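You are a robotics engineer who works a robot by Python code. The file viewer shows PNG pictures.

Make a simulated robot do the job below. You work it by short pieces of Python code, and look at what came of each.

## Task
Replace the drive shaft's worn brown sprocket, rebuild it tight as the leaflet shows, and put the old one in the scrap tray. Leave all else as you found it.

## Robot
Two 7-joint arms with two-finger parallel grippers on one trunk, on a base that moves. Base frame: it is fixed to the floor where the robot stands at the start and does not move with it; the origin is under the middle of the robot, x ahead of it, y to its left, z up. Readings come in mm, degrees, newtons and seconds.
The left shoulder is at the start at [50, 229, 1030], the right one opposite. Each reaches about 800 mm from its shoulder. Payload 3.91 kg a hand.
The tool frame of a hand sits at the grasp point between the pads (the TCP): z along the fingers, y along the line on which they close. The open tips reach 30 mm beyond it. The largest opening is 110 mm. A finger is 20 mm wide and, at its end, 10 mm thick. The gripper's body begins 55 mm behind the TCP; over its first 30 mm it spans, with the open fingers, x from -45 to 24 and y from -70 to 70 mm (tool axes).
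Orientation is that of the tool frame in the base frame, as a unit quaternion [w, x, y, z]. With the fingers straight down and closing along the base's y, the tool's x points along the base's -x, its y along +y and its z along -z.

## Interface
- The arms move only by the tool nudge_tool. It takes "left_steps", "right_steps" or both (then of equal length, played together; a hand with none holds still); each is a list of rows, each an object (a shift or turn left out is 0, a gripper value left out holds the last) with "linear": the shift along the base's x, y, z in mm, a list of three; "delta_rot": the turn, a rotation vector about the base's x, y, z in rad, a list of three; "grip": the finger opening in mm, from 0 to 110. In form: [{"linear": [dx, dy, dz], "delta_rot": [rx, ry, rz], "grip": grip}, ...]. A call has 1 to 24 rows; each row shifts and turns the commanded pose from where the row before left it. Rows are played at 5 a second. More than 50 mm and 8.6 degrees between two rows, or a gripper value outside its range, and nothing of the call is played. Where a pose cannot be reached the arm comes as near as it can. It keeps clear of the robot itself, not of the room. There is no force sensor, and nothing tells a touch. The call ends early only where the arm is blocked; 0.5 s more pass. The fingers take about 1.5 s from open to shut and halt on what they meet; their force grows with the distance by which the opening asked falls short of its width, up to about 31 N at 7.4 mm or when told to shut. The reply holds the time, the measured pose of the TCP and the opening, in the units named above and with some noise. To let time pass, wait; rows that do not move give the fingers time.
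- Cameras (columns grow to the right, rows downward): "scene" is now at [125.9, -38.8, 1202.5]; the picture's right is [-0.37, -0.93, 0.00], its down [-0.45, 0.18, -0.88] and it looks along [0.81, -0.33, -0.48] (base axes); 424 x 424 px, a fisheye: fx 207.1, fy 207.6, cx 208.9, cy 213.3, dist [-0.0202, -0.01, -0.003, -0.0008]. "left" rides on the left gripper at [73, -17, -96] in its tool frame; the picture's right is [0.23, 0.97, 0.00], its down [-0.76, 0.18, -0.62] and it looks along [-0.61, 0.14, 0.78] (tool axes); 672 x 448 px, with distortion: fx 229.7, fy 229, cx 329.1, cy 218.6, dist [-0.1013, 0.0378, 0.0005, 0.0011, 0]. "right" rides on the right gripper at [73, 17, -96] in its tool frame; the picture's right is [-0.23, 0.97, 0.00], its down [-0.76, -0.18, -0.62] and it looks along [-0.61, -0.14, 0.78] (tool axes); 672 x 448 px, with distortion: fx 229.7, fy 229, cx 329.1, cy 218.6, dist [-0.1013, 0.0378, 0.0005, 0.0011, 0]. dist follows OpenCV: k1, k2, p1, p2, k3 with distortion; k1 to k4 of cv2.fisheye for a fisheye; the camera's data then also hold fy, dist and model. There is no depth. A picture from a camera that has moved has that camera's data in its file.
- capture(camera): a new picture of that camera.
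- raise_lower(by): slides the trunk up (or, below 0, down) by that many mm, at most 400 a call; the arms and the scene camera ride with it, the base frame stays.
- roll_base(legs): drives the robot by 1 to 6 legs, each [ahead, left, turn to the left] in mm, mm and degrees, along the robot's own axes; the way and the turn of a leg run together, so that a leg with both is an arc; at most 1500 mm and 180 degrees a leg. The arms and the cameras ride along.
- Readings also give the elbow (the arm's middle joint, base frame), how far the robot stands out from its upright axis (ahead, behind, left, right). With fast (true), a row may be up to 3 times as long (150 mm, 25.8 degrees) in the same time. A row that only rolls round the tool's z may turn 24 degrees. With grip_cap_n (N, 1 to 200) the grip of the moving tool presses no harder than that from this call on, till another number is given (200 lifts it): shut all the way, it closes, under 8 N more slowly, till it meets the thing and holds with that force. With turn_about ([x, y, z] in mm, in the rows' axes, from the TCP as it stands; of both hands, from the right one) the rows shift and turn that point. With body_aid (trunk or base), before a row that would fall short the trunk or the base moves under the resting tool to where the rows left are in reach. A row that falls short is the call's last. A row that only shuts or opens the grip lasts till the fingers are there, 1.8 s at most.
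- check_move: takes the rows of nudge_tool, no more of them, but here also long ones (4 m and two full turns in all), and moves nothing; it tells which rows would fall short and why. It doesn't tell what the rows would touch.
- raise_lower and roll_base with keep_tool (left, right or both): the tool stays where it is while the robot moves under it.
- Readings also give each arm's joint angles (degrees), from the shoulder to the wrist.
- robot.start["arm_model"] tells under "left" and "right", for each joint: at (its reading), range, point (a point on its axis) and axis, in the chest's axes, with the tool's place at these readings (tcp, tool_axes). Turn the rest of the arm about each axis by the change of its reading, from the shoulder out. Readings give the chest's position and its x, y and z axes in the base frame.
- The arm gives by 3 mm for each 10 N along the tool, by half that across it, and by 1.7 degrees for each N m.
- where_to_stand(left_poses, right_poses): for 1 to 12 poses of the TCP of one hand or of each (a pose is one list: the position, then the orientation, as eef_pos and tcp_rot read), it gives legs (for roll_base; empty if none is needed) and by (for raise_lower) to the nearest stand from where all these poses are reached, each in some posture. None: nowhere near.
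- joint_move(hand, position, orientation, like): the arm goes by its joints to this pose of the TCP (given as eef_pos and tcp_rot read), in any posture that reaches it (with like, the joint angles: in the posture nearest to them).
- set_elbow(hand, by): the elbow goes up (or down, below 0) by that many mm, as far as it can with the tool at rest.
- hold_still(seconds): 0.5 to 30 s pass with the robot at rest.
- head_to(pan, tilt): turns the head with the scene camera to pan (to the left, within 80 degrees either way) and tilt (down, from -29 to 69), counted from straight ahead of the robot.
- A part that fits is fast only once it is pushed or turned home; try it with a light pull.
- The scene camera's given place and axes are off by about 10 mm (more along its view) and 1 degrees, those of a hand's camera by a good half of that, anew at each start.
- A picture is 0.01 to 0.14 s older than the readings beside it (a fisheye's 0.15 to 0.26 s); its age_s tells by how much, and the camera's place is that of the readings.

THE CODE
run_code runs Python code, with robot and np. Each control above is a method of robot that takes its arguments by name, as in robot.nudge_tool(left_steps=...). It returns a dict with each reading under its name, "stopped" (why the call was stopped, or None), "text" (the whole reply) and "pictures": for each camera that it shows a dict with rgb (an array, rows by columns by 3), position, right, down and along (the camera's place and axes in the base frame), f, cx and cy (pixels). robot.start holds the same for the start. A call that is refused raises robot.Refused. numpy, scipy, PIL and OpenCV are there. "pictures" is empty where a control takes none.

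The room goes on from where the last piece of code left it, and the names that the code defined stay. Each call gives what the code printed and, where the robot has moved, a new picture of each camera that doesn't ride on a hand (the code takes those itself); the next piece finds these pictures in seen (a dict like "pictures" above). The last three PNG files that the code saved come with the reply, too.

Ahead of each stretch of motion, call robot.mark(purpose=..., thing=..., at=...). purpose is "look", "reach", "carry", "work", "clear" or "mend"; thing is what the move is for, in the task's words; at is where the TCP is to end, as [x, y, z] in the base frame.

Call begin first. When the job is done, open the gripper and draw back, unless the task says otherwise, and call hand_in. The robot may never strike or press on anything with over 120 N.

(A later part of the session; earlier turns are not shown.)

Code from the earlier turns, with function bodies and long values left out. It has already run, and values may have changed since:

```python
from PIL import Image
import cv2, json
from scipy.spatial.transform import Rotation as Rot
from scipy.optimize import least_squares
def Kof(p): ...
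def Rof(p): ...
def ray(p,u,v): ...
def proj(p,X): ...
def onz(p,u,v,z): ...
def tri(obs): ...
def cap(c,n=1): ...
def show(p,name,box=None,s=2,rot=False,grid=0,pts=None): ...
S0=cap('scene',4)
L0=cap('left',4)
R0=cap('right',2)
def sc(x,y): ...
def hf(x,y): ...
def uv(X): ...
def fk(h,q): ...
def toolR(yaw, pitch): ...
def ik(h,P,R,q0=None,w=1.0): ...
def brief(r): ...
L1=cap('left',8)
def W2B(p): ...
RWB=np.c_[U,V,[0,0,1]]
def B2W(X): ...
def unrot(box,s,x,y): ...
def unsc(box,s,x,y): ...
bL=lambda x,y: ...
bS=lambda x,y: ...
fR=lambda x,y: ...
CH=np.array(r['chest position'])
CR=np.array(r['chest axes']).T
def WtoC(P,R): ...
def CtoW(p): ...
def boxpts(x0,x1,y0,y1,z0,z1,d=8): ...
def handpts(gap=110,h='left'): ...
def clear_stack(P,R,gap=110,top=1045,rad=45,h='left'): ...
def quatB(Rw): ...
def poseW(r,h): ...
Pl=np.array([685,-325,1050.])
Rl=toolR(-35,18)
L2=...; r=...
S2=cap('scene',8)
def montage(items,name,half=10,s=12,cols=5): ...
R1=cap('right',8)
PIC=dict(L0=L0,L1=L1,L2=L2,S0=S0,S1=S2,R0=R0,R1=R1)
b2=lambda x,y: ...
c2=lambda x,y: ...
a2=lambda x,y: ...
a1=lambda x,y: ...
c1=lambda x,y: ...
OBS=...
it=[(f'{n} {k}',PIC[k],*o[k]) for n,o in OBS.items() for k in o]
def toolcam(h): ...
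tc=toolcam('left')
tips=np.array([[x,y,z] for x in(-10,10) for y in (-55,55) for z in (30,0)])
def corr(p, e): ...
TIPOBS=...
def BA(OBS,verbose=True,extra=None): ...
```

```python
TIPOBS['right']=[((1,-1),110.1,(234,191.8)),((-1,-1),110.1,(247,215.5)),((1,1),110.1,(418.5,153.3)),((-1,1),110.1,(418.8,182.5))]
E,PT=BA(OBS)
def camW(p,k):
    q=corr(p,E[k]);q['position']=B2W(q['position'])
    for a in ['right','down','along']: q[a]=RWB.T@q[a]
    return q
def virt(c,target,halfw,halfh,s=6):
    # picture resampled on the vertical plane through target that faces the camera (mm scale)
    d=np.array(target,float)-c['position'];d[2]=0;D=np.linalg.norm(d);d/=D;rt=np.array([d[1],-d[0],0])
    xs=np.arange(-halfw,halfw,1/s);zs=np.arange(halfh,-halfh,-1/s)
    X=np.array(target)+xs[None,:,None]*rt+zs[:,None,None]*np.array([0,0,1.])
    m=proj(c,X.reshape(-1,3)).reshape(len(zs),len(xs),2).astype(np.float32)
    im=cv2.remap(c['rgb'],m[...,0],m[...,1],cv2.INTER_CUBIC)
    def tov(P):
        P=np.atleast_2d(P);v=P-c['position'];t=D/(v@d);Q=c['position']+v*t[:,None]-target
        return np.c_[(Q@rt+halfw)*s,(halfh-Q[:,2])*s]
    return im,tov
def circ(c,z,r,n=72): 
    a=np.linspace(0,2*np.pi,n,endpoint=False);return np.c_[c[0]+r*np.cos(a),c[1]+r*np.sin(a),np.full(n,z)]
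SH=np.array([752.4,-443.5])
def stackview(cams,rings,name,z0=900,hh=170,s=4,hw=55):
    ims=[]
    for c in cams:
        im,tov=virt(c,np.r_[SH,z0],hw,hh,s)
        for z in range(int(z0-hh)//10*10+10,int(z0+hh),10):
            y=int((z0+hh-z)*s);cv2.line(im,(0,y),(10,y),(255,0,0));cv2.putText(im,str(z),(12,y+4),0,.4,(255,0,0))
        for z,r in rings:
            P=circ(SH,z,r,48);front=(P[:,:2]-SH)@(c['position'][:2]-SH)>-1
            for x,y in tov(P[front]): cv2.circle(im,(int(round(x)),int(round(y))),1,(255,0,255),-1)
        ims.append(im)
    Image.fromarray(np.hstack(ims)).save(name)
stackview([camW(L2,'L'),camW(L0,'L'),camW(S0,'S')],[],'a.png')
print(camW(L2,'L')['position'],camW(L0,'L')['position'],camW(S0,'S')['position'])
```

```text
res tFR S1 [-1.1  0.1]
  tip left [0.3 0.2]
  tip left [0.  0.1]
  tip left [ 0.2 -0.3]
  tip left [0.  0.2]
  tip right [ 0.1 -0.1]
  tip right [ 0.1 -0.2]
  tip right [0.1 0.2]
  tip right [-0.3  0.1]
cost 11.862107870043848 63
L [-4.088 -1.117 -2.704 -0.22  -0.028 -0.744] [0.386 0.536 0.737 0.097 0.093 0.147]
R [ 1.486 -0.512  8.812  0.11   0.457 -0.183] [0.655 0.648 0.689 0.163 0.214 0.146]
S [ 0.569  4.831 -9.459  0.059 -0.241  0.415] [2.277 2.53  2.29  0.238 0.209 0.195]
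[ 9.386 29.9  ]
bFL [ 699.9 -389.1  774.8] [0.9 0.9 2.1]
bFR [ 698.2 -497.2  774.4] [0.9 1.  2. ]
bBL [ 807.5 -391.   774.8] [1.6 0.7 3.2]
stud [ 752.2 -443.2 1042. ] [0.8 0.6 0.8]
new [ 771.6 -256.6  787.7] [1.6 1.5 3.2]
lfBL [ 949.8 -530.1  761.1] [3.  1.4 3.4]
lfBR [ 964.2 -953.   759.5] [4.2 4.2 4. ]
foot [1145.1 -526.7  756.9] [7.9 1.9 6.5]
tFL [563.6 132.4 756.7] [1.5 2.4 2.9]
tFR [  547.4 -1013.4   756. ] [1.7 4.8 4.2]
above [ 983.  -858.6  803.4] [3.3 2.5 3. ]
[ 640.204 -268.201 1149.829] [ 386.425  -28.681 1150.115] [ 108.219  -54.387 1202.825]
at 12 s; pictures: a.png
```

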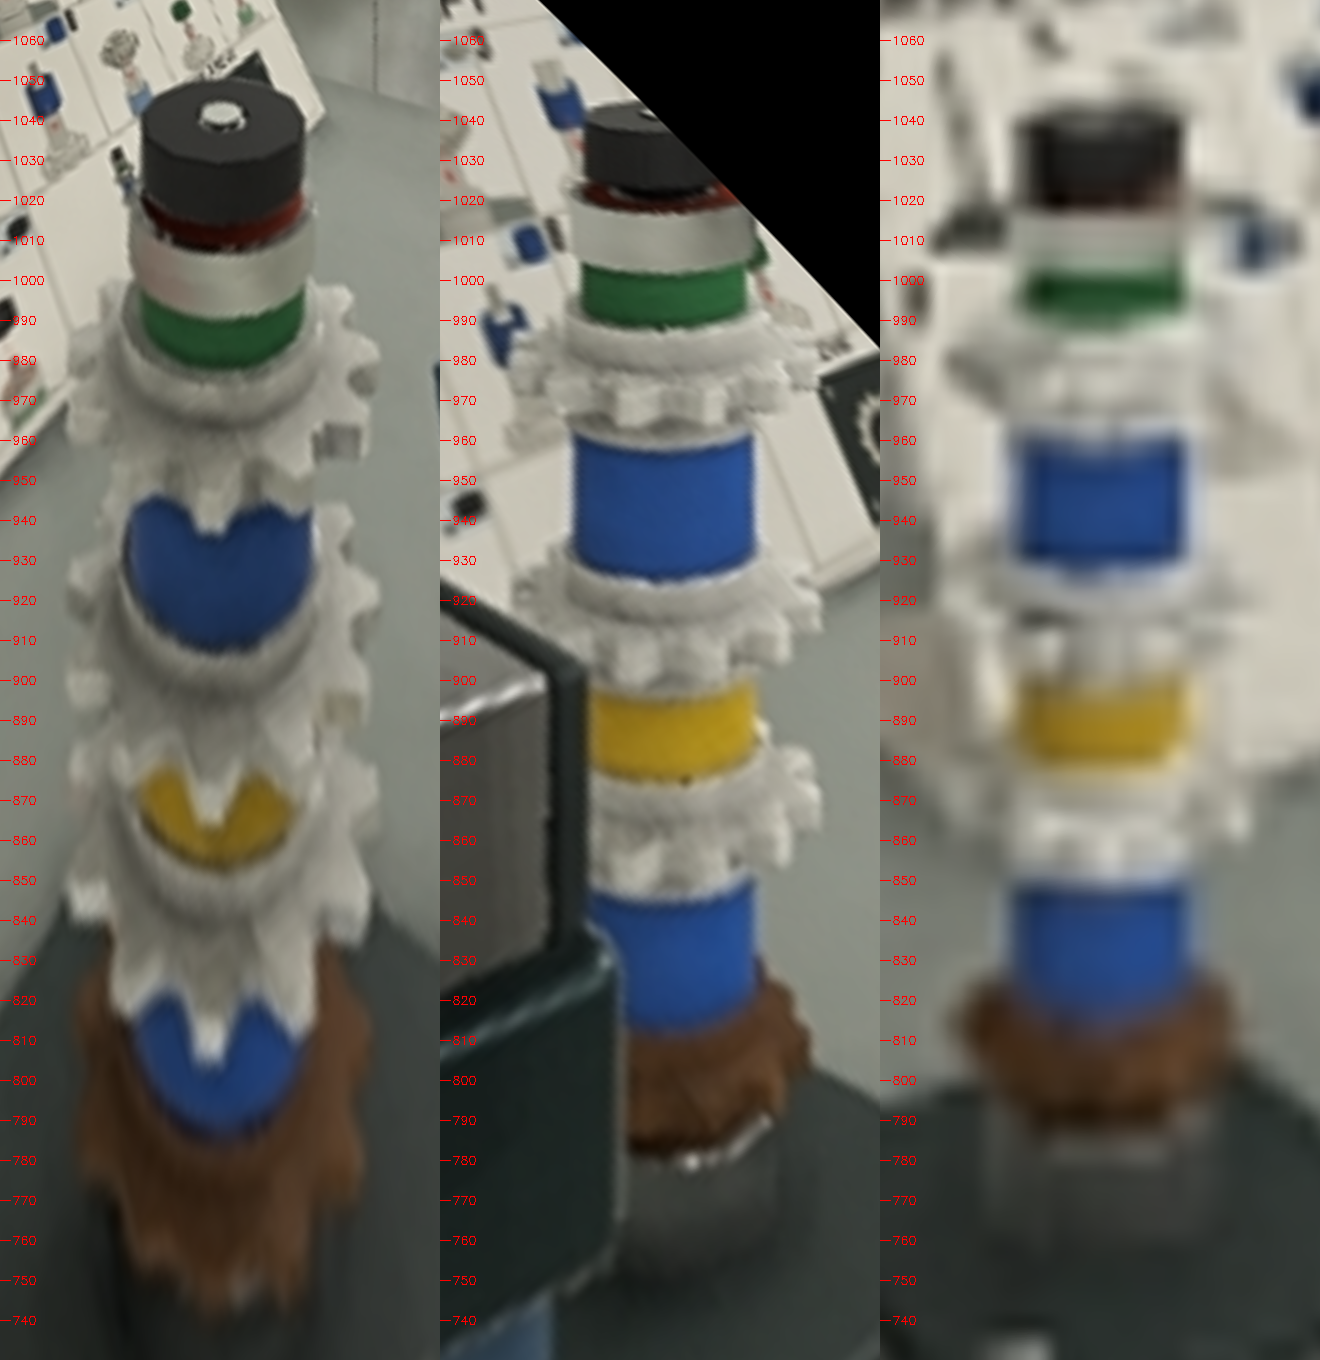

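```python
def topview(c,ctr,z,half=50,s=6,marks=True):
    # view from above: up = +u, left = +v
    a=np.arange(half,-half,-1/s)
    X=np.stack([ctr[0]+a[:,None]+0*a[None,:],ctr[1]+a[None,:]+0*a[:,None],np.full((len(a),len(a)),float(z))],-1)
    m=proj(c,X.reshape(-1,3)).reshape(len(a),len(a),2).astype(np.float32)
    im=cv2.remap(c['rgb'],m[...,0],m[...,1],cv2.INTER_CUBIC)
    if marks:
        cc=int(half*s);cv2.drawMarker(im,(cc,cc),(255,0,255),cv2.MARKER_CROSS,12,1)
    return im
def ringmark(im,half,s,r,step=30,ph=0,col=(255,0,255),off=(0,0)):
    for a in np.radians(np.arange(0,360,step)+ph):
        cv2.circle(im,(int(round((half-off[1]-r*np.sin(a))*s)),int(round((half-off[0]-r*np.cos(a))*s))),2,col,-1)
    return im
cL1,cL2=camW(L1,'L'),camW(L2,'L')
g=lambda im,gm=.6:(255*(im/255.)**gm).astype(np.uint8)
row1=np.hstack([ringmark(g(topview(c,SH,1041,30,8)),30,8,20.7) for c in (cL1,cL2)]+[ringmark(topview(cL2,SH,984.5,48,5),48,5,39)])
row2=np.hstack([ringmark(topview(cL1,SH,984.5,48,5),48,5,39),ringmark(topview(cL1,PT['new'],787.7,48,5),48,5,25),ringmark(topview(cL1,PT['new'],778,48,5),48,5,39)])
Image.fromarray(np.vstack([row1,row2])).save('a.png')
for yw in [180,90,0,-90,-110]:
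    q,e,m,el=ik('right',*WtoC((752.4,-443.5,1056),toolR(yw,90)),np.array([101,11,-101,73,-78,85,-120+(180-yw)]));print(yw,q.round(),round(e,2),m,CtoW(el).round())
try:
    print(robot.check_move(right_steps=[dict(linear=[0,0,.3],delta_rot=[0,0,.35])])['text'])
except Exception as e: print(e)
```

```text
180 [ 108.   10. -101.   72.  -71.   88. -120.] 0.0 26.9400512052257 [ 586. -694. 1250.]
90 [ 109.   10. -103.   72.  -70.   87.  -30.] 0.0 27.902183918692074 [ 584. -693. 1254.]
0 [ 109.   10. -103.   72.  -70.   87.   60.] 0.0 27.936649317057288 [ 584. -693. 1254.]
-90 [ 112.    9. -109.   72.  -64.   84.  148.] 0.0 23.920361028865983 [ 579. -688. 1271.]
-110 [ 116.    7. -115.   72.  -58.   80.  166.] 0.0 6.059138385300713 [ 572. -680. 1289.]
every row is in reach
at 12 s; pictures: scene, a.png
```

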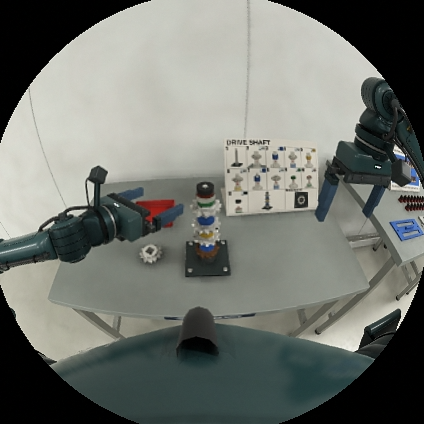

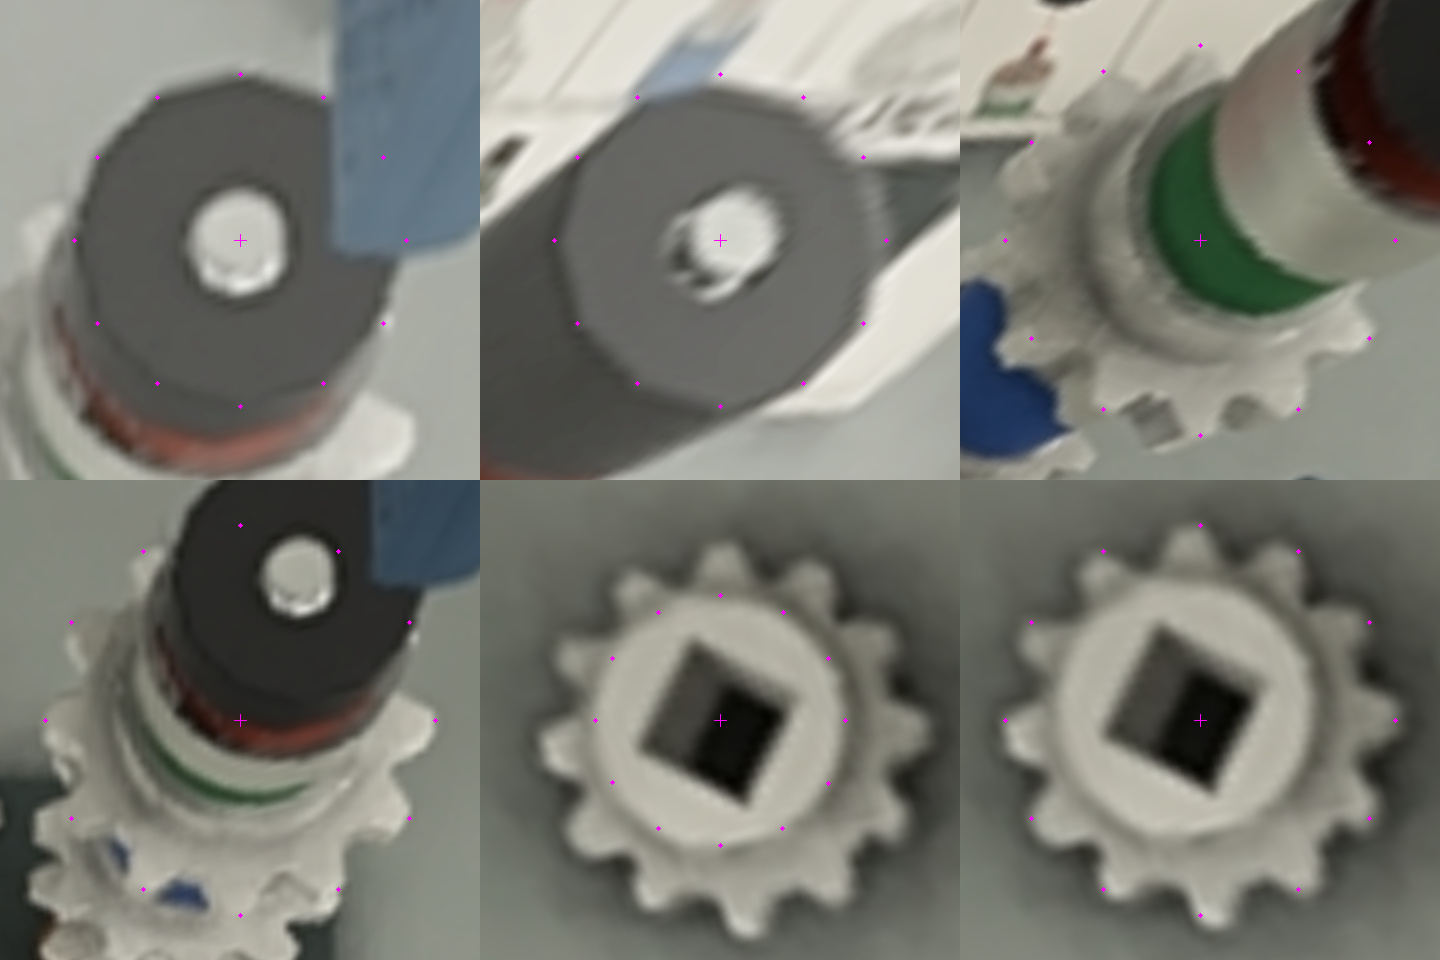

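```python
LAST={'r':r}
def rd():
    return LAST['r']
def upd(r):
    global CH,CR
    LAST['r']=r;CH=np.array(r['chest position']);CR=np.array(r['chest axes']).T
    return r
def yawpitch(R):
    z=R[:,2];y=R[:,1]
    yaw=np.degrees(np.arctan2(y[0],-y[1]));pit=np.degrees(np.arctan2(-z[2],z[0]*np.cos(np.radians(yaw))+z[1]*np.sin(np.radians(yaw))))
    return round(yaw,2),round(pit,2),round(np.degrees(np.arcsin(y[2])),2)
def st(h,r=None):
    r=r or rd();P,R=poseW(r,h);print(h,'t',r['t'],'P',P.round(1),'ypr',yawpitch(R),'gap',r[h+'_finger_gap'],'q',r[h+'_joint angles'],'chest z',r['chest position'][2],'STOP' if r['stopped'] else '',r['stopped'] or '')
Pn=np.array([752.3,-443.4,1100.]);Rn=toolR(-106,90)
q0=np.array(rd()['right_joint angles']);q1=np.array([108,10,-101,69,-68,89,165.])
q1=ik('right',*WtoC(Pn,Rn),q1,w=0.01)[0];print(q1)
print([round(clear_stack(CtoW(fk('right',q0+(q1-q0)*s)[0]),RWB.T@CR@fk('right',q0+(q1-q0)*s)[1],h='right',rad=25)) for s in np.linspace(0,1,15)])
robot.mark(purpose='reach',thing='nut on the drive shaft',at=W2B([752.3,-443.4,1056]).tolist())
r=upd(robot.joint_move(hand='right',position=W2B(Pn).tolist(),orientation=quatB(Rn),like=q1.tolist()));st('right');st('left')
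R2=cap('right',8);L3=cap('left',4)
show(R2,'a.png',None,2,pts=proj(camW(R2,'R'),np.vstack([circ(SH,1040.5,20.3,12),[[*SH,1042]]])))
show(L3,'b.png',None,2)
```

```text
[ 118.329    7.559 -110.719   69.168  -57.933   86.028  161.108]
[228, 196, 172, 149, 135, 130, 129, 124, 88, 54, 31, 24, 21, 25, 39]
right t 17.3 P [ 752.2 -443.9 1100.6] ypr (np.float64(-106.02), np.float64(90.09), np.float64(-0.08)) gap 110.1 q [117.6, 7.9, -109.3, 69.3, -59.2, 86.7, 161.7] chest z 1158.7  
left t 17.3 P [ 685.3 -325.3 1050.8] ypr (np.float64(-34.94), np.float64(17.94), np.float64(-0.07)) gap 110.1 q [71.0, 62.1, -82.1, 139.2, 14.0, -45.1, -110.0] chest z 1158.7
at 17 s; pictures: scene, a.png, b.png
```

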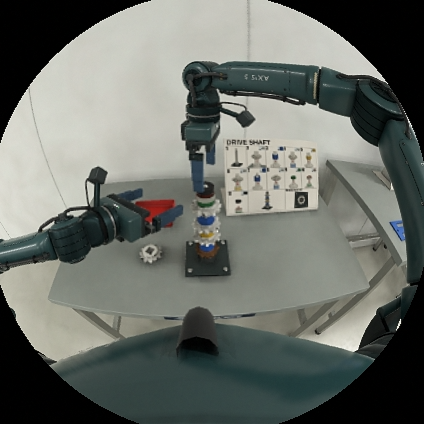

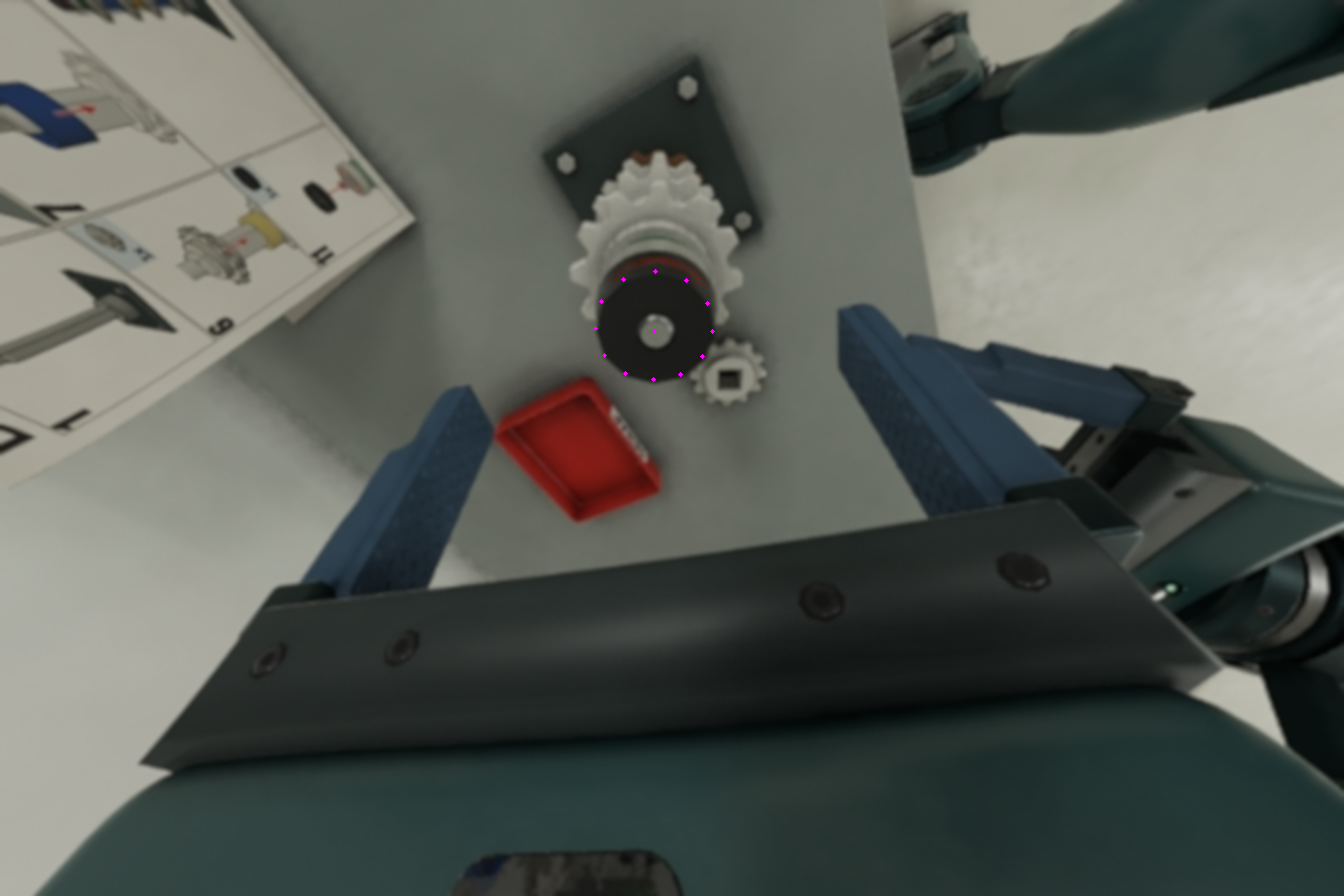

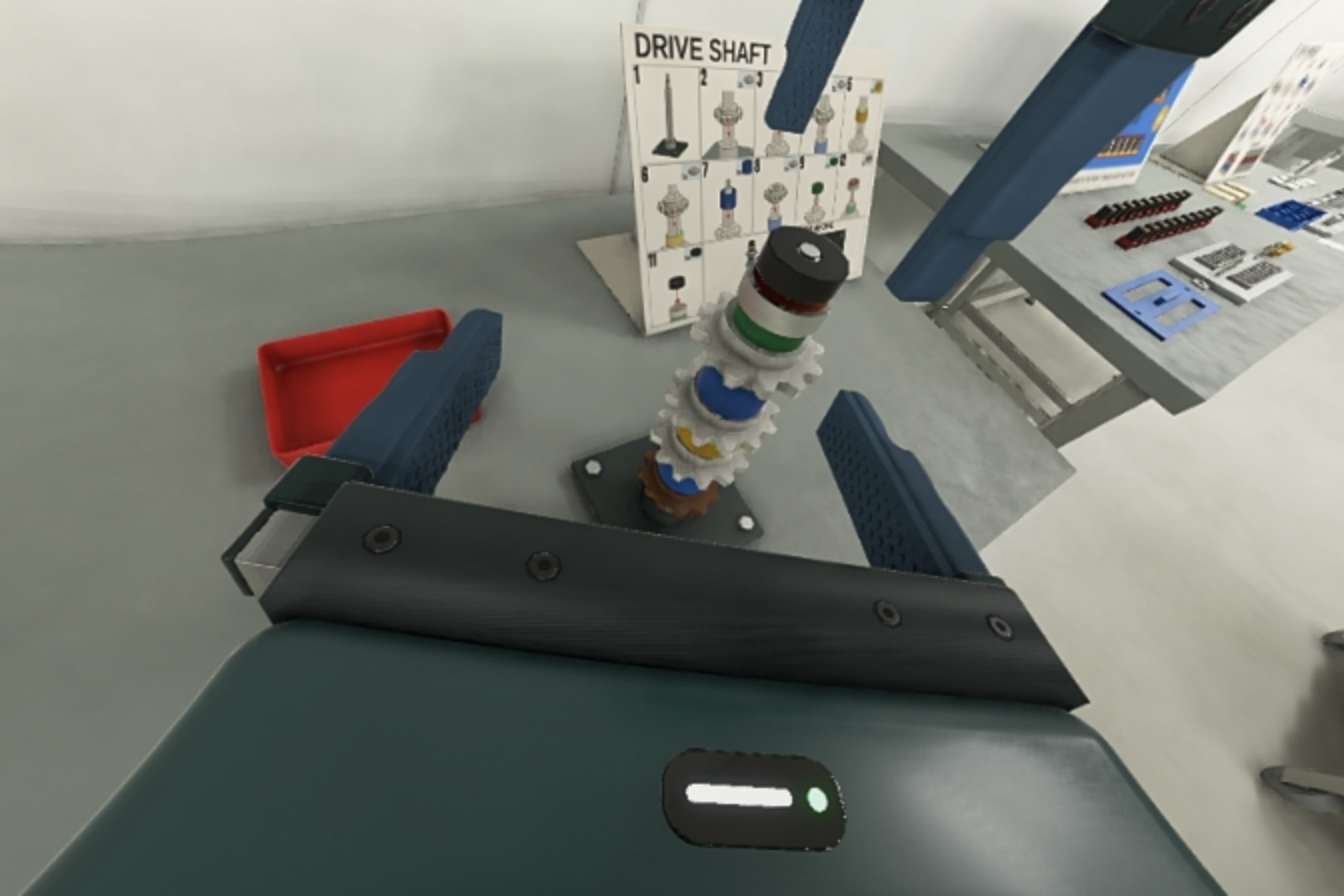

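```python
def blob(p,u,v,rad=6,bright=True):
    a=p['rgb'].astype(float).mean(2)
    for _ in range(3):
        yy,xx=np.mgrid[int(v)-rad-1:int(v)+rad+3,int(u)-rad-1:int(u)+rad+3];m=np.hypot(xx-u,yy-v)<=rad
        w=a[yy,xx]*(1 if bright else -1);lo,hi=np.percentile(w[m],15),np.percentile(w[m],90)
        w=np.clip((w-(lo+.25*(hi-lo)))/(.4*(hi-lo)),0,1)*m;u,v=(w*xx).sum()/w.sum(),(w*yy).sum()/w.sum()
    return (u,v)
PIC['R2']=R2
OBS['bFR']['R2']=blob(R2,*hf(688,88),8);OBS['bFL']['R2']=blob(R2,*hf(743,220),6)
OBS['bBR']=dict(R2=blob(R2,*hf(566,162),7),S1=c2(927,651))
OBS['stud']['R2']=blob(R2,*hf(656,330),11);OBS['new']['R2']=hf(729.5,378.5);OBS['lfBL']['R2']=hf(416,219)
E,PT=BA(OBS)
CMD={}
def setcmd(h,P,R): CMD[h]=(np.array(P,float),np.array(R,float))
setcmd('left',Pl,Rl);setcmd('right',Pn,Rn)
def rows_from(h,poses):
    # poses: list of (P,R,grip or None) in the bench frame
    P0,R0_=CMD[h];rows=[]
    for P,R,g in poses:
        row=dict(linear=[float(x) for x in RWB@(np.array(P)-P0)],delta_rot=[float(x) for x in RWB@Rot.from_matrix(R@R0_.T).as_rotvec()])
        if g is not None: row['grip']=float(g)
        rows.append(row);P0,R0_=np.array(P,float),R
    return rows
def play(h,poses,**kw):
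    r=None
    for i in range(0,len(poses),24):
        ch=poses[i:i+24];r=upd(robot.nudge_tool(**{h+'_steps':rows_from(h,ch)},**kw))
        setcmd(h,ch[-1][0],ch[-1][1])
        if r['stopped']:
            print('STOPPED',r['text']);raise RuntimeError('stopped')
    return r
def seg(P0,R0_,P1,R1_,n,g=None,ease=False):
    rv=Rot.from_matrix(R1_@R0_.T).as_rotvec();out=[]
    for i in range(1,n+1):
        s=i/n
        if ease: s=1-(1-s)**1.6
        out.append((np.array(P0)+(np.array(P1)-np.array(P0))*s,Rot.from_rotvec(rv*s).as_matrix()@R0_,g))
    return out
def lin(h,P,R=None,n=3,g=None,ease=False,**kw):
    P0,R0_=CMD[h];return play(h,seg(P0,R0_,P,R0_ if R is None else R,n,g,ease),**kw)
def grip(h,g,**kw): return play(h,[(*CMD[h],g)],**kw)
```

```text
res tFR S1 [-0.8  0. ]
  tip left [0.3 0.4]
  tip left [0.  0.2]
  tip left [ 0.2 -0.4]
  tip left [-0.   0.2]
  tip right [ 0.3 -0.2]
  tip right [ 0.3 -0.3]
  tip right [0.1 0.1]
  tip right [-0.4  0.1]
cost 15.086428027025093 74
L [-4.135 -0.803 -3.118 -0.204 -0.013 -0.68 ] [0.358 0.559 0.736 0.103 0.09  0.118]
R [ 1.583  0.198  8.286  0.264  0.399 -0.199] [0.559 0.505 0.708 0.111 0.184 0.113]
S [ 0.693  5.155 -9.733  0.058 -0.268  0.489] [2.163 2.485 2.31  0.236 0.206 0.162]
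[ 9.388 29.44 ]
bFL [ 699.2 -388.8  775. ] [0.7 0.6 1.9]
bFR [ 697.4 -496.6  774.7] [0.7 0.7 1.9]
bBL [ 807.  -390.8  775. ] [1.5 0.6 3. ]
stud [ 751.9 -443.2 1041.9] [0.4 0.3 0.6]
new [ 771.1 -256.6  787.5] [1.3 1.4 2.8]
lfBL [ 949.7 -530.   760.7] [2.6 1.2 3.3]
lfBR [ 963.2 -952.9  759.3] [3.7 3.9 3.9]
foot [1143.6 -526.4  757.7] [7.6 1.9 6.3]
tFL [563.3 132.6 757.7] [1.4 2.4 2.6]
tFR [  546.4 -1014.3   755.2] [1.5 4.5 4. ]
above [ 982.2 -858.7  803. ] [3.1 2.4 2.9]
bBR [ 804.8 -498.4  775.6] [1.4 0.9 3.5]
at 17 s; pictures: none, as the robot has not moved
```

```python
SH=np.array([752.0,-443.3])
lin('right',[*SH,1055.5],n=5,g=54,ease=True);st('right')
L4=cap('left',4);R3=cap('right',4)
grip('right',0);st('right')
L5=cap('left',4);R4=cap('right',4)
stackview([camW(L4,'L'),camW(L5,'L')],[],'a.png',z0=1030,hh=50,s=7,hw=45)
show(R4,'b.png',(220,110,440,290),4,grid=10,pts=proj(camW(R4,'R'),np.vstack([circ(SH,1040.5,20.3,12),[[*SH,1042]]])))
```

```text
right t 18.7 P [ 752.5 -444.2 1055.2] ypr (np.float64(-106.19), np.float64(90.09), np.float64(-0.08)) gap 53.6 q [114.2, 8.6, -111.3, 72.8, -61.8, 81.7, 163.6] chest z 1158.7  
right t 19.7 P [ 751.9 -443.  1056. ] ypr (np.float64(-106.19), np.float64(90.08), np.float64(0.09)) gap 39.4 q [114.2, 8.7, -111.2, 72.9, -61.7, 81.7, 163.6] chest z 1158.7
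at 20 s; pictures: scene, a.png, b.png
```

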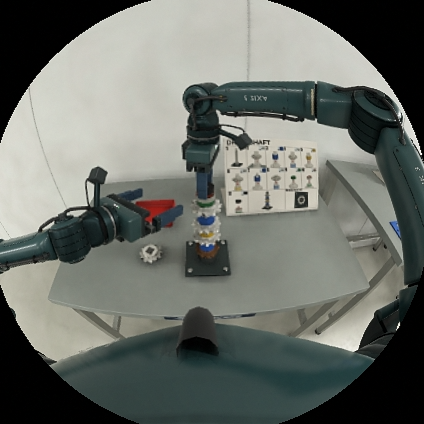

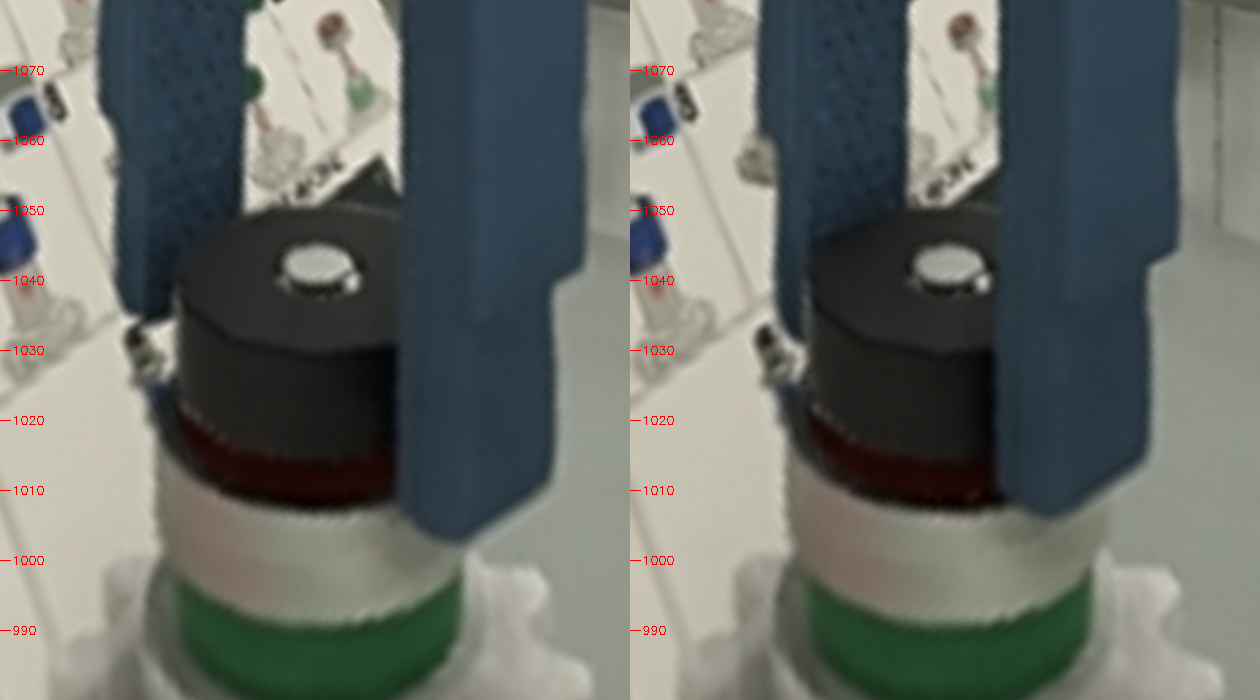

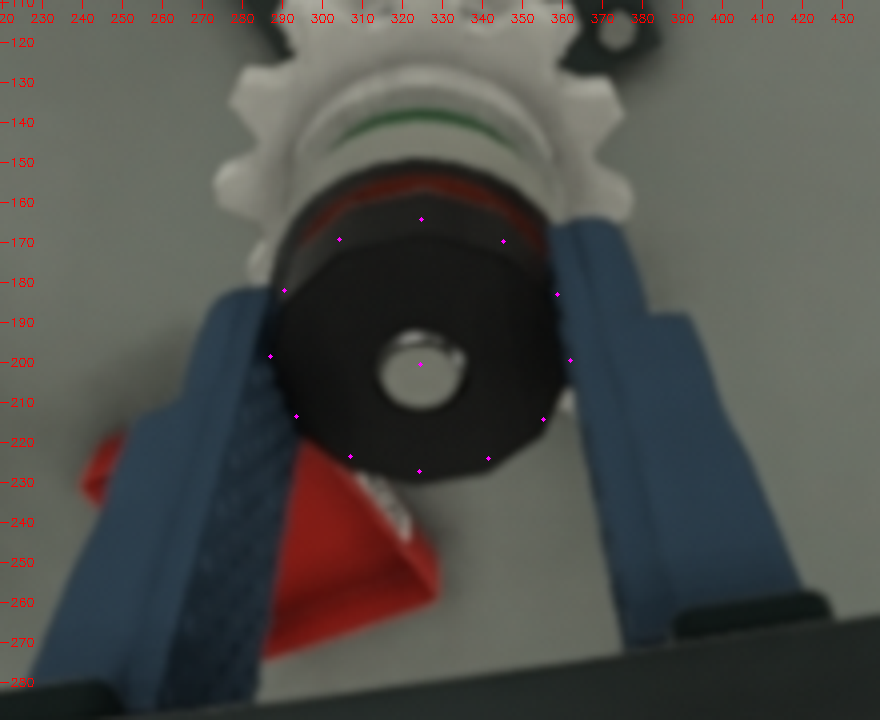

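```python
NUTYAW=[-106.0]
def turn(deg,rise=0,step=20):
    P0,R0_=CMD['right'];n=int(np.ceil(abs(deg)/step));poses=[]
    for i in range(1,n+1):
        poses.append((P0+[0,0,rise*i/n],Rot.from_euler('z',deg*i/n,degrees=True).as_matrix()@R0_,None))
    play('right',poses);NUTYAW[0]+=deg
    P,R=poseW(rd(),'right');lag=np.degrees(Rot.from_matrix(CMD['right'][1]@R.T).as_rotvec()[2])
    print('cmd yaw',NUTYAW[0],'lag',round(lag,2),'dP',(P-CMD['right'][0]).round(1));st('right')
robot.mark(purpose='work',thing='unscrew the nut',at=W2B([*SH,1058]).tolist())
turn(120,0,step=15)
L6=cap('left',4);R5=cap('right',4)
stackview([camW(L5,'L'),camW(L6,'L')],[],'a.png',z0=1030,hh=50,s=7,hw=45)
show(R5,'b.png',(220,110,440,290),4,grid=10,pts=proj(camW(R5,'R'),np.vstack([circ(SH,1040.5,20.3,12),[[*SH,1042]]])))
```

```text
cmd yaw 14.0 lag 0.05 dP [-0.6 -1.5  0.7]
right t 21.8 P [ 751.4 -444.8 1056.2] ypr (np.float64(13.95), np.float64(90.25), np.float64(0.07)) gap 39.1 q [106.7, 10.4, -99.6, 72.4, -72.1, 89.2, 46.4] chest z 1159.6
at 22 s; pictures: scene, a.png, b.png
```

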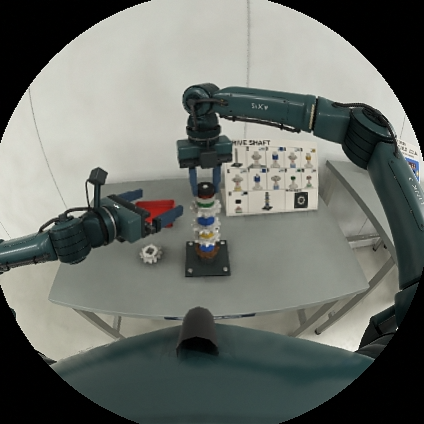

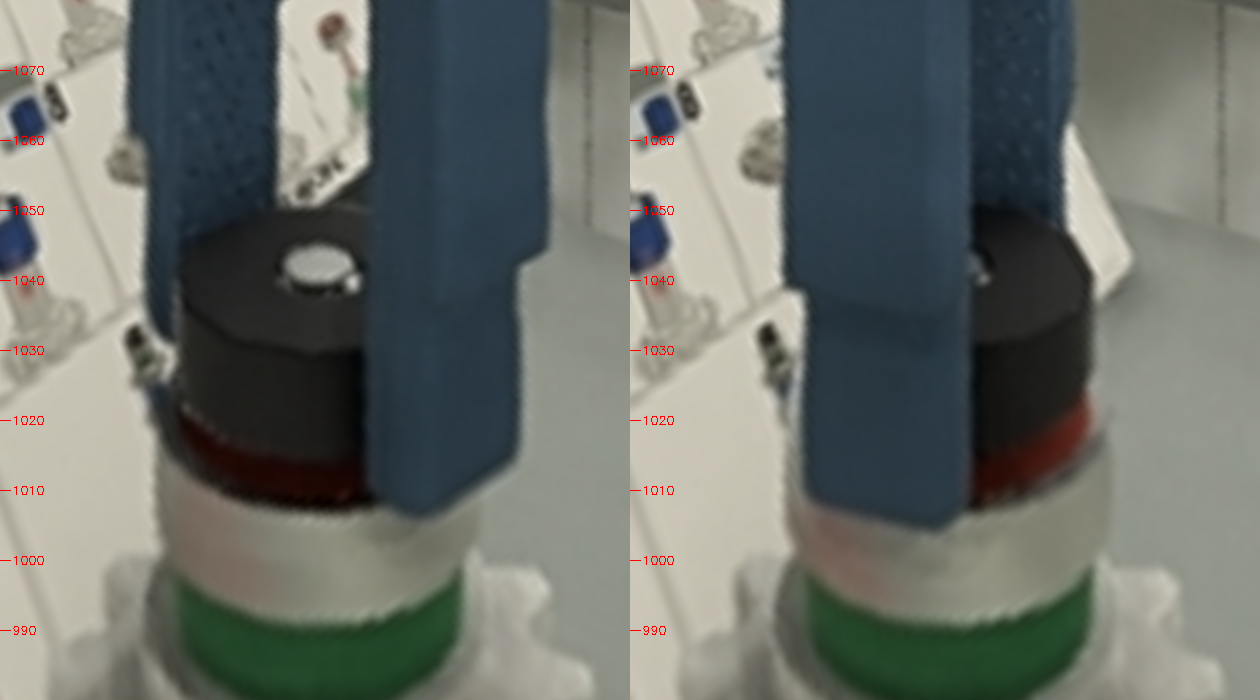

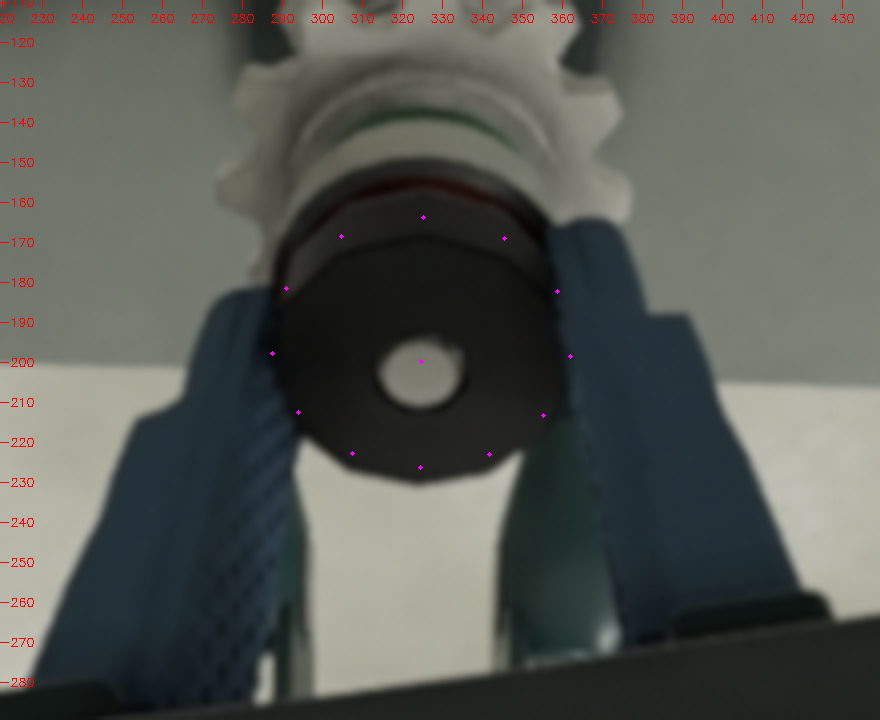

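```python
turn(210,2.0,step=21)
L7=cap('left',4);R6=cap('right',4)
stackview([camW(L5,'L'),camW(L7,'L')],[],'a.png',z0=1030,hh=50,s=7,hw=45)
show(R6,'b.png',(220,110,440,290),4,grid=10,pts=proj(camW(R6,'R'),np.vstack([circ(SH,1040.5,20.3,12),[[*SH,1042]]])))
def camTCP(p,h):
    # TCP pose implied by a picture's (nominal) camera data, bench frame
    t=toolcam(h);Rt=Rof(p).T@Rof(t);u_,_,vt=np.linalg.svd(Rt);Rt=u_@vt
    return B2W(p['position']-Rt@t['position']),RWB.T@Rt
for p in [R3,R4,R5,R6]:
    P,R=camTCP(p,'right');print(P.round(2),yawpitch(R))
```

```text
cmd yaw 224.0 lag -0.15 dP [-0.9 -0.6 -0.1]
right t 24.1 P [ 751.1 -443.9 1057.4] ypr (np.float64(-135.85), np.float64(90.0), np.float64(0.0)) gap 39.1 q [99.0, 11.0, -87.6, 72.7, -82.7, 96.6, -161.9] chest z 1161.2  
[ 752.14 -442.47 1054.91] (np.float64(-106.14), np.float64(90.05), np.float64(-0.14))
[ 752.5  -442.39 1054.88] (np.float64(-106.1), np.float64(90.16), np.float64(0.05))
[ 751.15 -443.13 1055.88] (np.float64(13.92), np.float64(90.4), np.float64(0.13))
[ 750.95 -443.66 1056.58] (np.float64(-135.9), np.float64(90.0), np.float64(0.05))
at 24 s; pictures: scene, a.png, b.png
```

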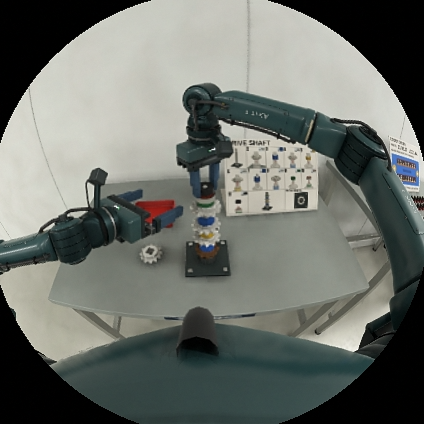

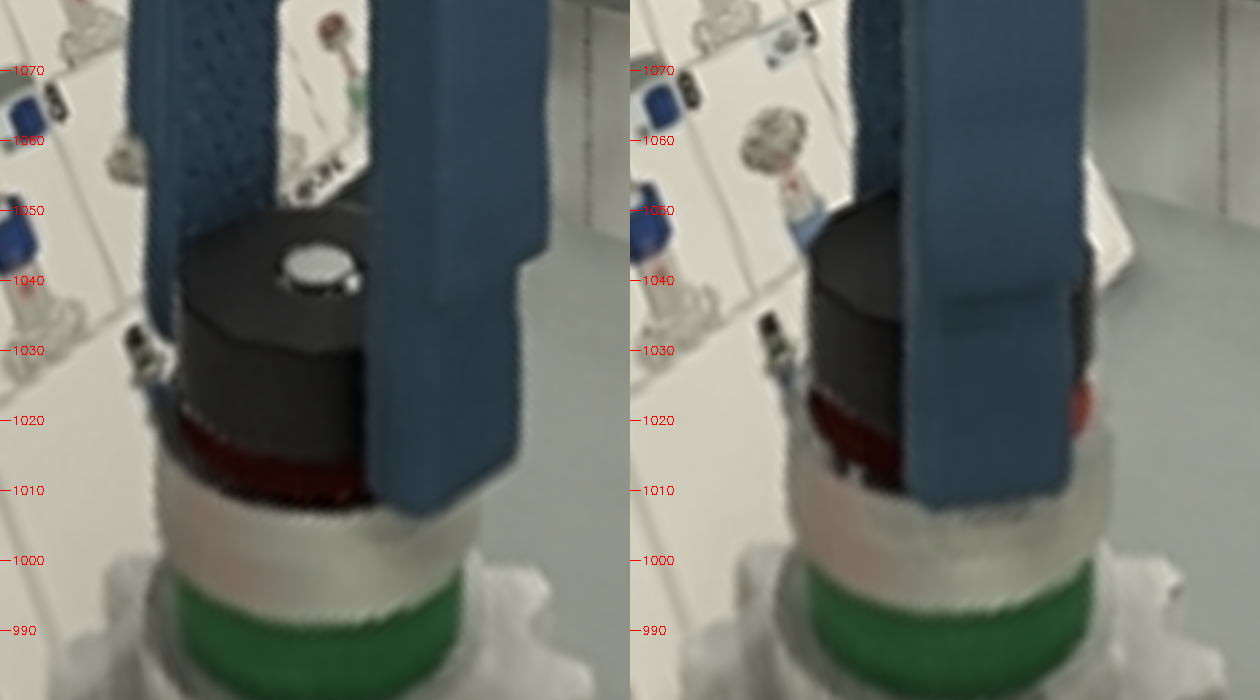

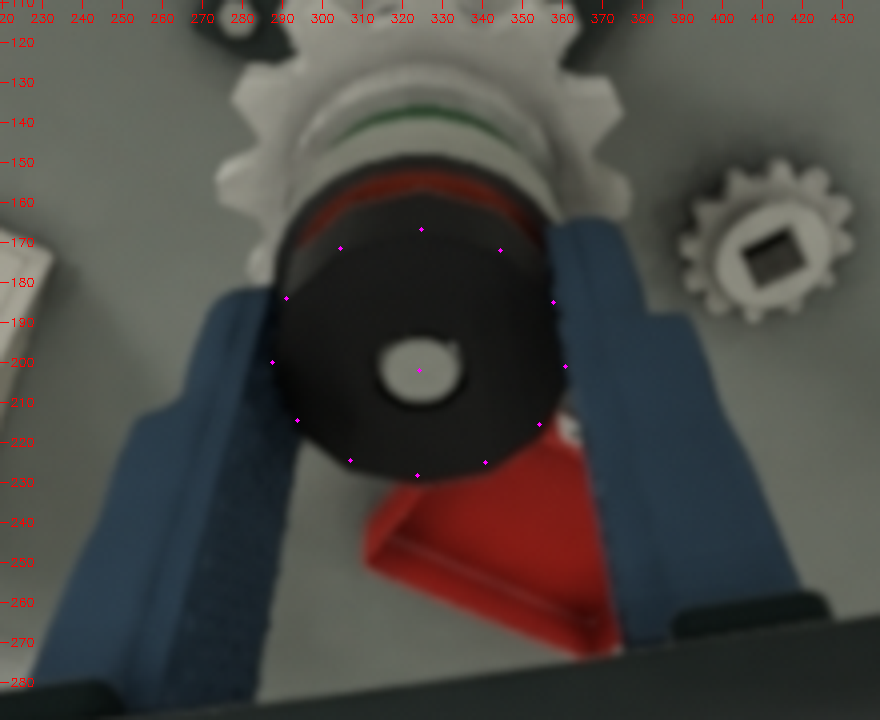

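```python
for p in [L2,L3,L4,L5,L6,L7]:
    P,R=camTCP(p,'left');print(P.round(2),yawpitch(R),np.round(blob(p,372.9,260.8,6),2),np.round(blob(p,296.4,232.9,6),2))
for i in range(6):
    p=cap('left');P,R=camTCP(p,'left');print(P.round(2),yawpitch(R),np.round(blob(p,372.9,260.8,6),2),p['age_s'])
print(rd()['text'])
```

```text
[ 685.5  -325.66 1049.03] (np.float64(-34.69), np.float64(17.8), np.float64(-0.05)) [373.12 260.73] [296.33 233.04]
[ 685.65 -325.97 1049.16] (np.float64(-34.77), np.float64(17.77), np.float64(-0.07)) [372.98 260.82] [296.16 233.21]
[ 685.65 -325.96 1049.15] (np.float64(-34.77), np.float64(17.78), np.float64(-0.07)) [373.03 260.84] [296.17 233.25]
[ 685.4  -325.84 1049.18] (np.float64(-34.77), np.float64(17.75), np.float64(-0.07)) [372.99 260.71] [296.27 233.13]
[ 685.   -326.04 1049.49] (np.float64(-34.78), np.float64(17.74), np.float64(-0.1)) [372.97 260.61] [296.   233.16]
[ 684.79 -325.92 1051.03] (np.float64(-34.83), np.float64(17.72), np.float64(-0.07)) [372.9 260.5] [296.1  233.04]
[ 684.79 -325.92 1051.03] (np.float64(-34.83), np.float64(17.72), np.float64(-0.07)) [372.89 260.51] 0.045
[ 684.79 -325.92 1051.03] (np.float64(-34.83), np.float64(17.72), np.float64(-0.07)) [372.88 260.51] 0.045
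[ 684.79 -325.92 1051.03] (np.float64(-34.83), np.float64(17.72), np.float64(-0.07)) [372.91 260.51] 0.045
[ 684.79 -325.92 1051.03] (np.float64(-34.83), np.float64(17.72), np.float64(-0.07)) [372.89 260.51] 0.045
[ 684.79 -325.92 1051.03] (np.float64(-34.83), np.float64(17.72), np.float64(-0.07)) [372.9  260.51] 0.045
[ 684.79 -325.92 1051.03] (np.float64(-34.83), np.float64(17.72), np.float64(-0.07)) [372.89 260.51] 0.045
t: 24.1
left_eef_pos: [729.6, -205.3, 1050.1]
left_tcp_rot: [0.128, 0.788, -0.176, 0.576]
left_finger_gap: 110.1
left_joint angles: [70.6, 62.1, -82.2, 139.1, 13.4, -45.0, -109.8]
left_elbow: [431.9, 138.3, 1108.2]
right_eef_pos: [815.2, -311.0, 1057.4]
right_tcp_rot: [0.0, -0.453, 0.892, 0.0]
right_finger_gap: 39.1
right_joint angles: [99.0, 11.0, -87.6, 72.7, -82.7, 96.6, -161.9]
right_elbow: [702.8, -587.4, 1211.0]
right joints allow a turn about the tool's z of: [340.0, -10.0]
trunk travel left (down, up): [-380.0, 123.0]
robot x, y, heading: [315.2, -379.3, 9.3]
stands out: [566.0, 295.0, 553.0, 330.0]
chest position: [310.2, -382.5, 1161.2]
chest axes: [[0.9862, 0.1658, 0.0008], [-0.1658, 0.9862, 0.0], [-0.0008, -0.0001, 1.0]]
head pan, tilt: [-2.9, 42.0]
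at 24 s; pictures: none, as the robot has not moved
```

```python
def withimg(c,p):
    q=dict(c);q['rgb']=p['rgb'];return q
cA=camW(L3,'L')
ims=[]
for p in [L3,L6,L7]:
    im,tov=virt(withimg(cA,p),np.r_[SH,1030],28,28,8);im=g(im,.6)
    for z in range(1005,1056,5):
        y=int((1058-z)*8);cv2.line(im,(0,y),(14,y),(255,0,0));cv2.putText(im,str(z),(16,y+4),0,.35,(255,0,0))
    ims.append(im)
Image.fromarray(np.hstack(ims)).save('a.png')
montage([(n,p,324.5,202) for n,p in [('R4',R4),('R5',R5),('R6',R6)]],'b.png',half=18,s=12,cols=3)
```

```text
at 24 s; pictures: a.png, b.png
```

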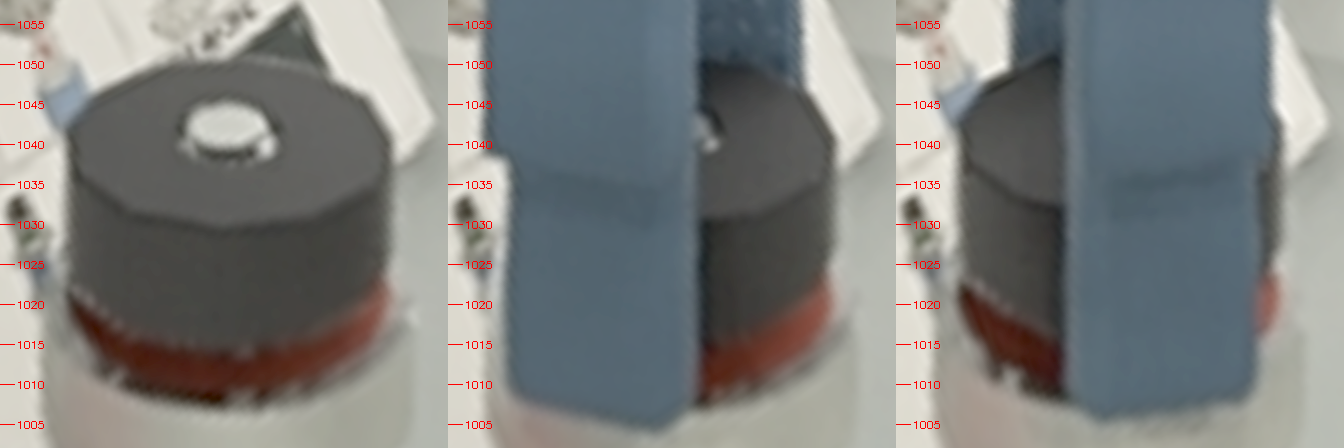

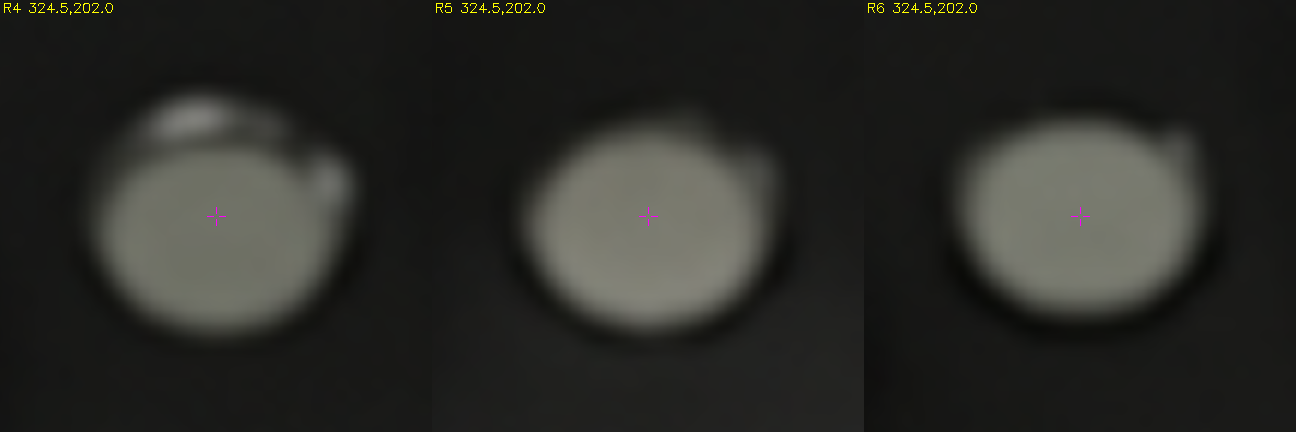

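```python
lin('right',[*SH,1060.5],n=1);st('right')
L8=cap('left',4);R7=cap('right',4)
def nutcmp(ps,name='a.png'):
    ims=[]
    for p in ps:
        im,tov=virt(withimg(cA,p),np.r_[SH,1033],28,33,8);im=g(im,.6)
        for z in range(1005,1066,5):
            y=int((1066-z)*8);cv2.line(im,(0,y),(14,y),(255,0,0));cv2.putText(im,str(z),(16,y+4),0,.35,(255,0,0))
        ims.append(im)
    Image.fromarray(np.hstack(ims)).save(name)
nutcmp([L3,L7,L8])
montage([(n,p,324.5,202) for n,p in [('R4',R4),('R6',R6),('R7',R7)]],'b.png',half=18,s=12,cols=3)
for p in [R4,R5,R6,R7]:print(np.round(blob(p,324.5,202,15),2))
```

```text
right t 24.6 P [ 751.1 -443.9 1057.5] ypr (np.float64(-135.95), np.float64(89.85), np.float64(-0.05)) gap 39.1 q [99.1, 11.0, -87.6, 72.8, -82.6, 96.7, -161.8] chest z 1160.4  
[324.81 202.37]
[324.73 203.01]
[324.66 201.92]
[324.58 201.85]
at 25 s; pictures: scene, a.png, b.png
```

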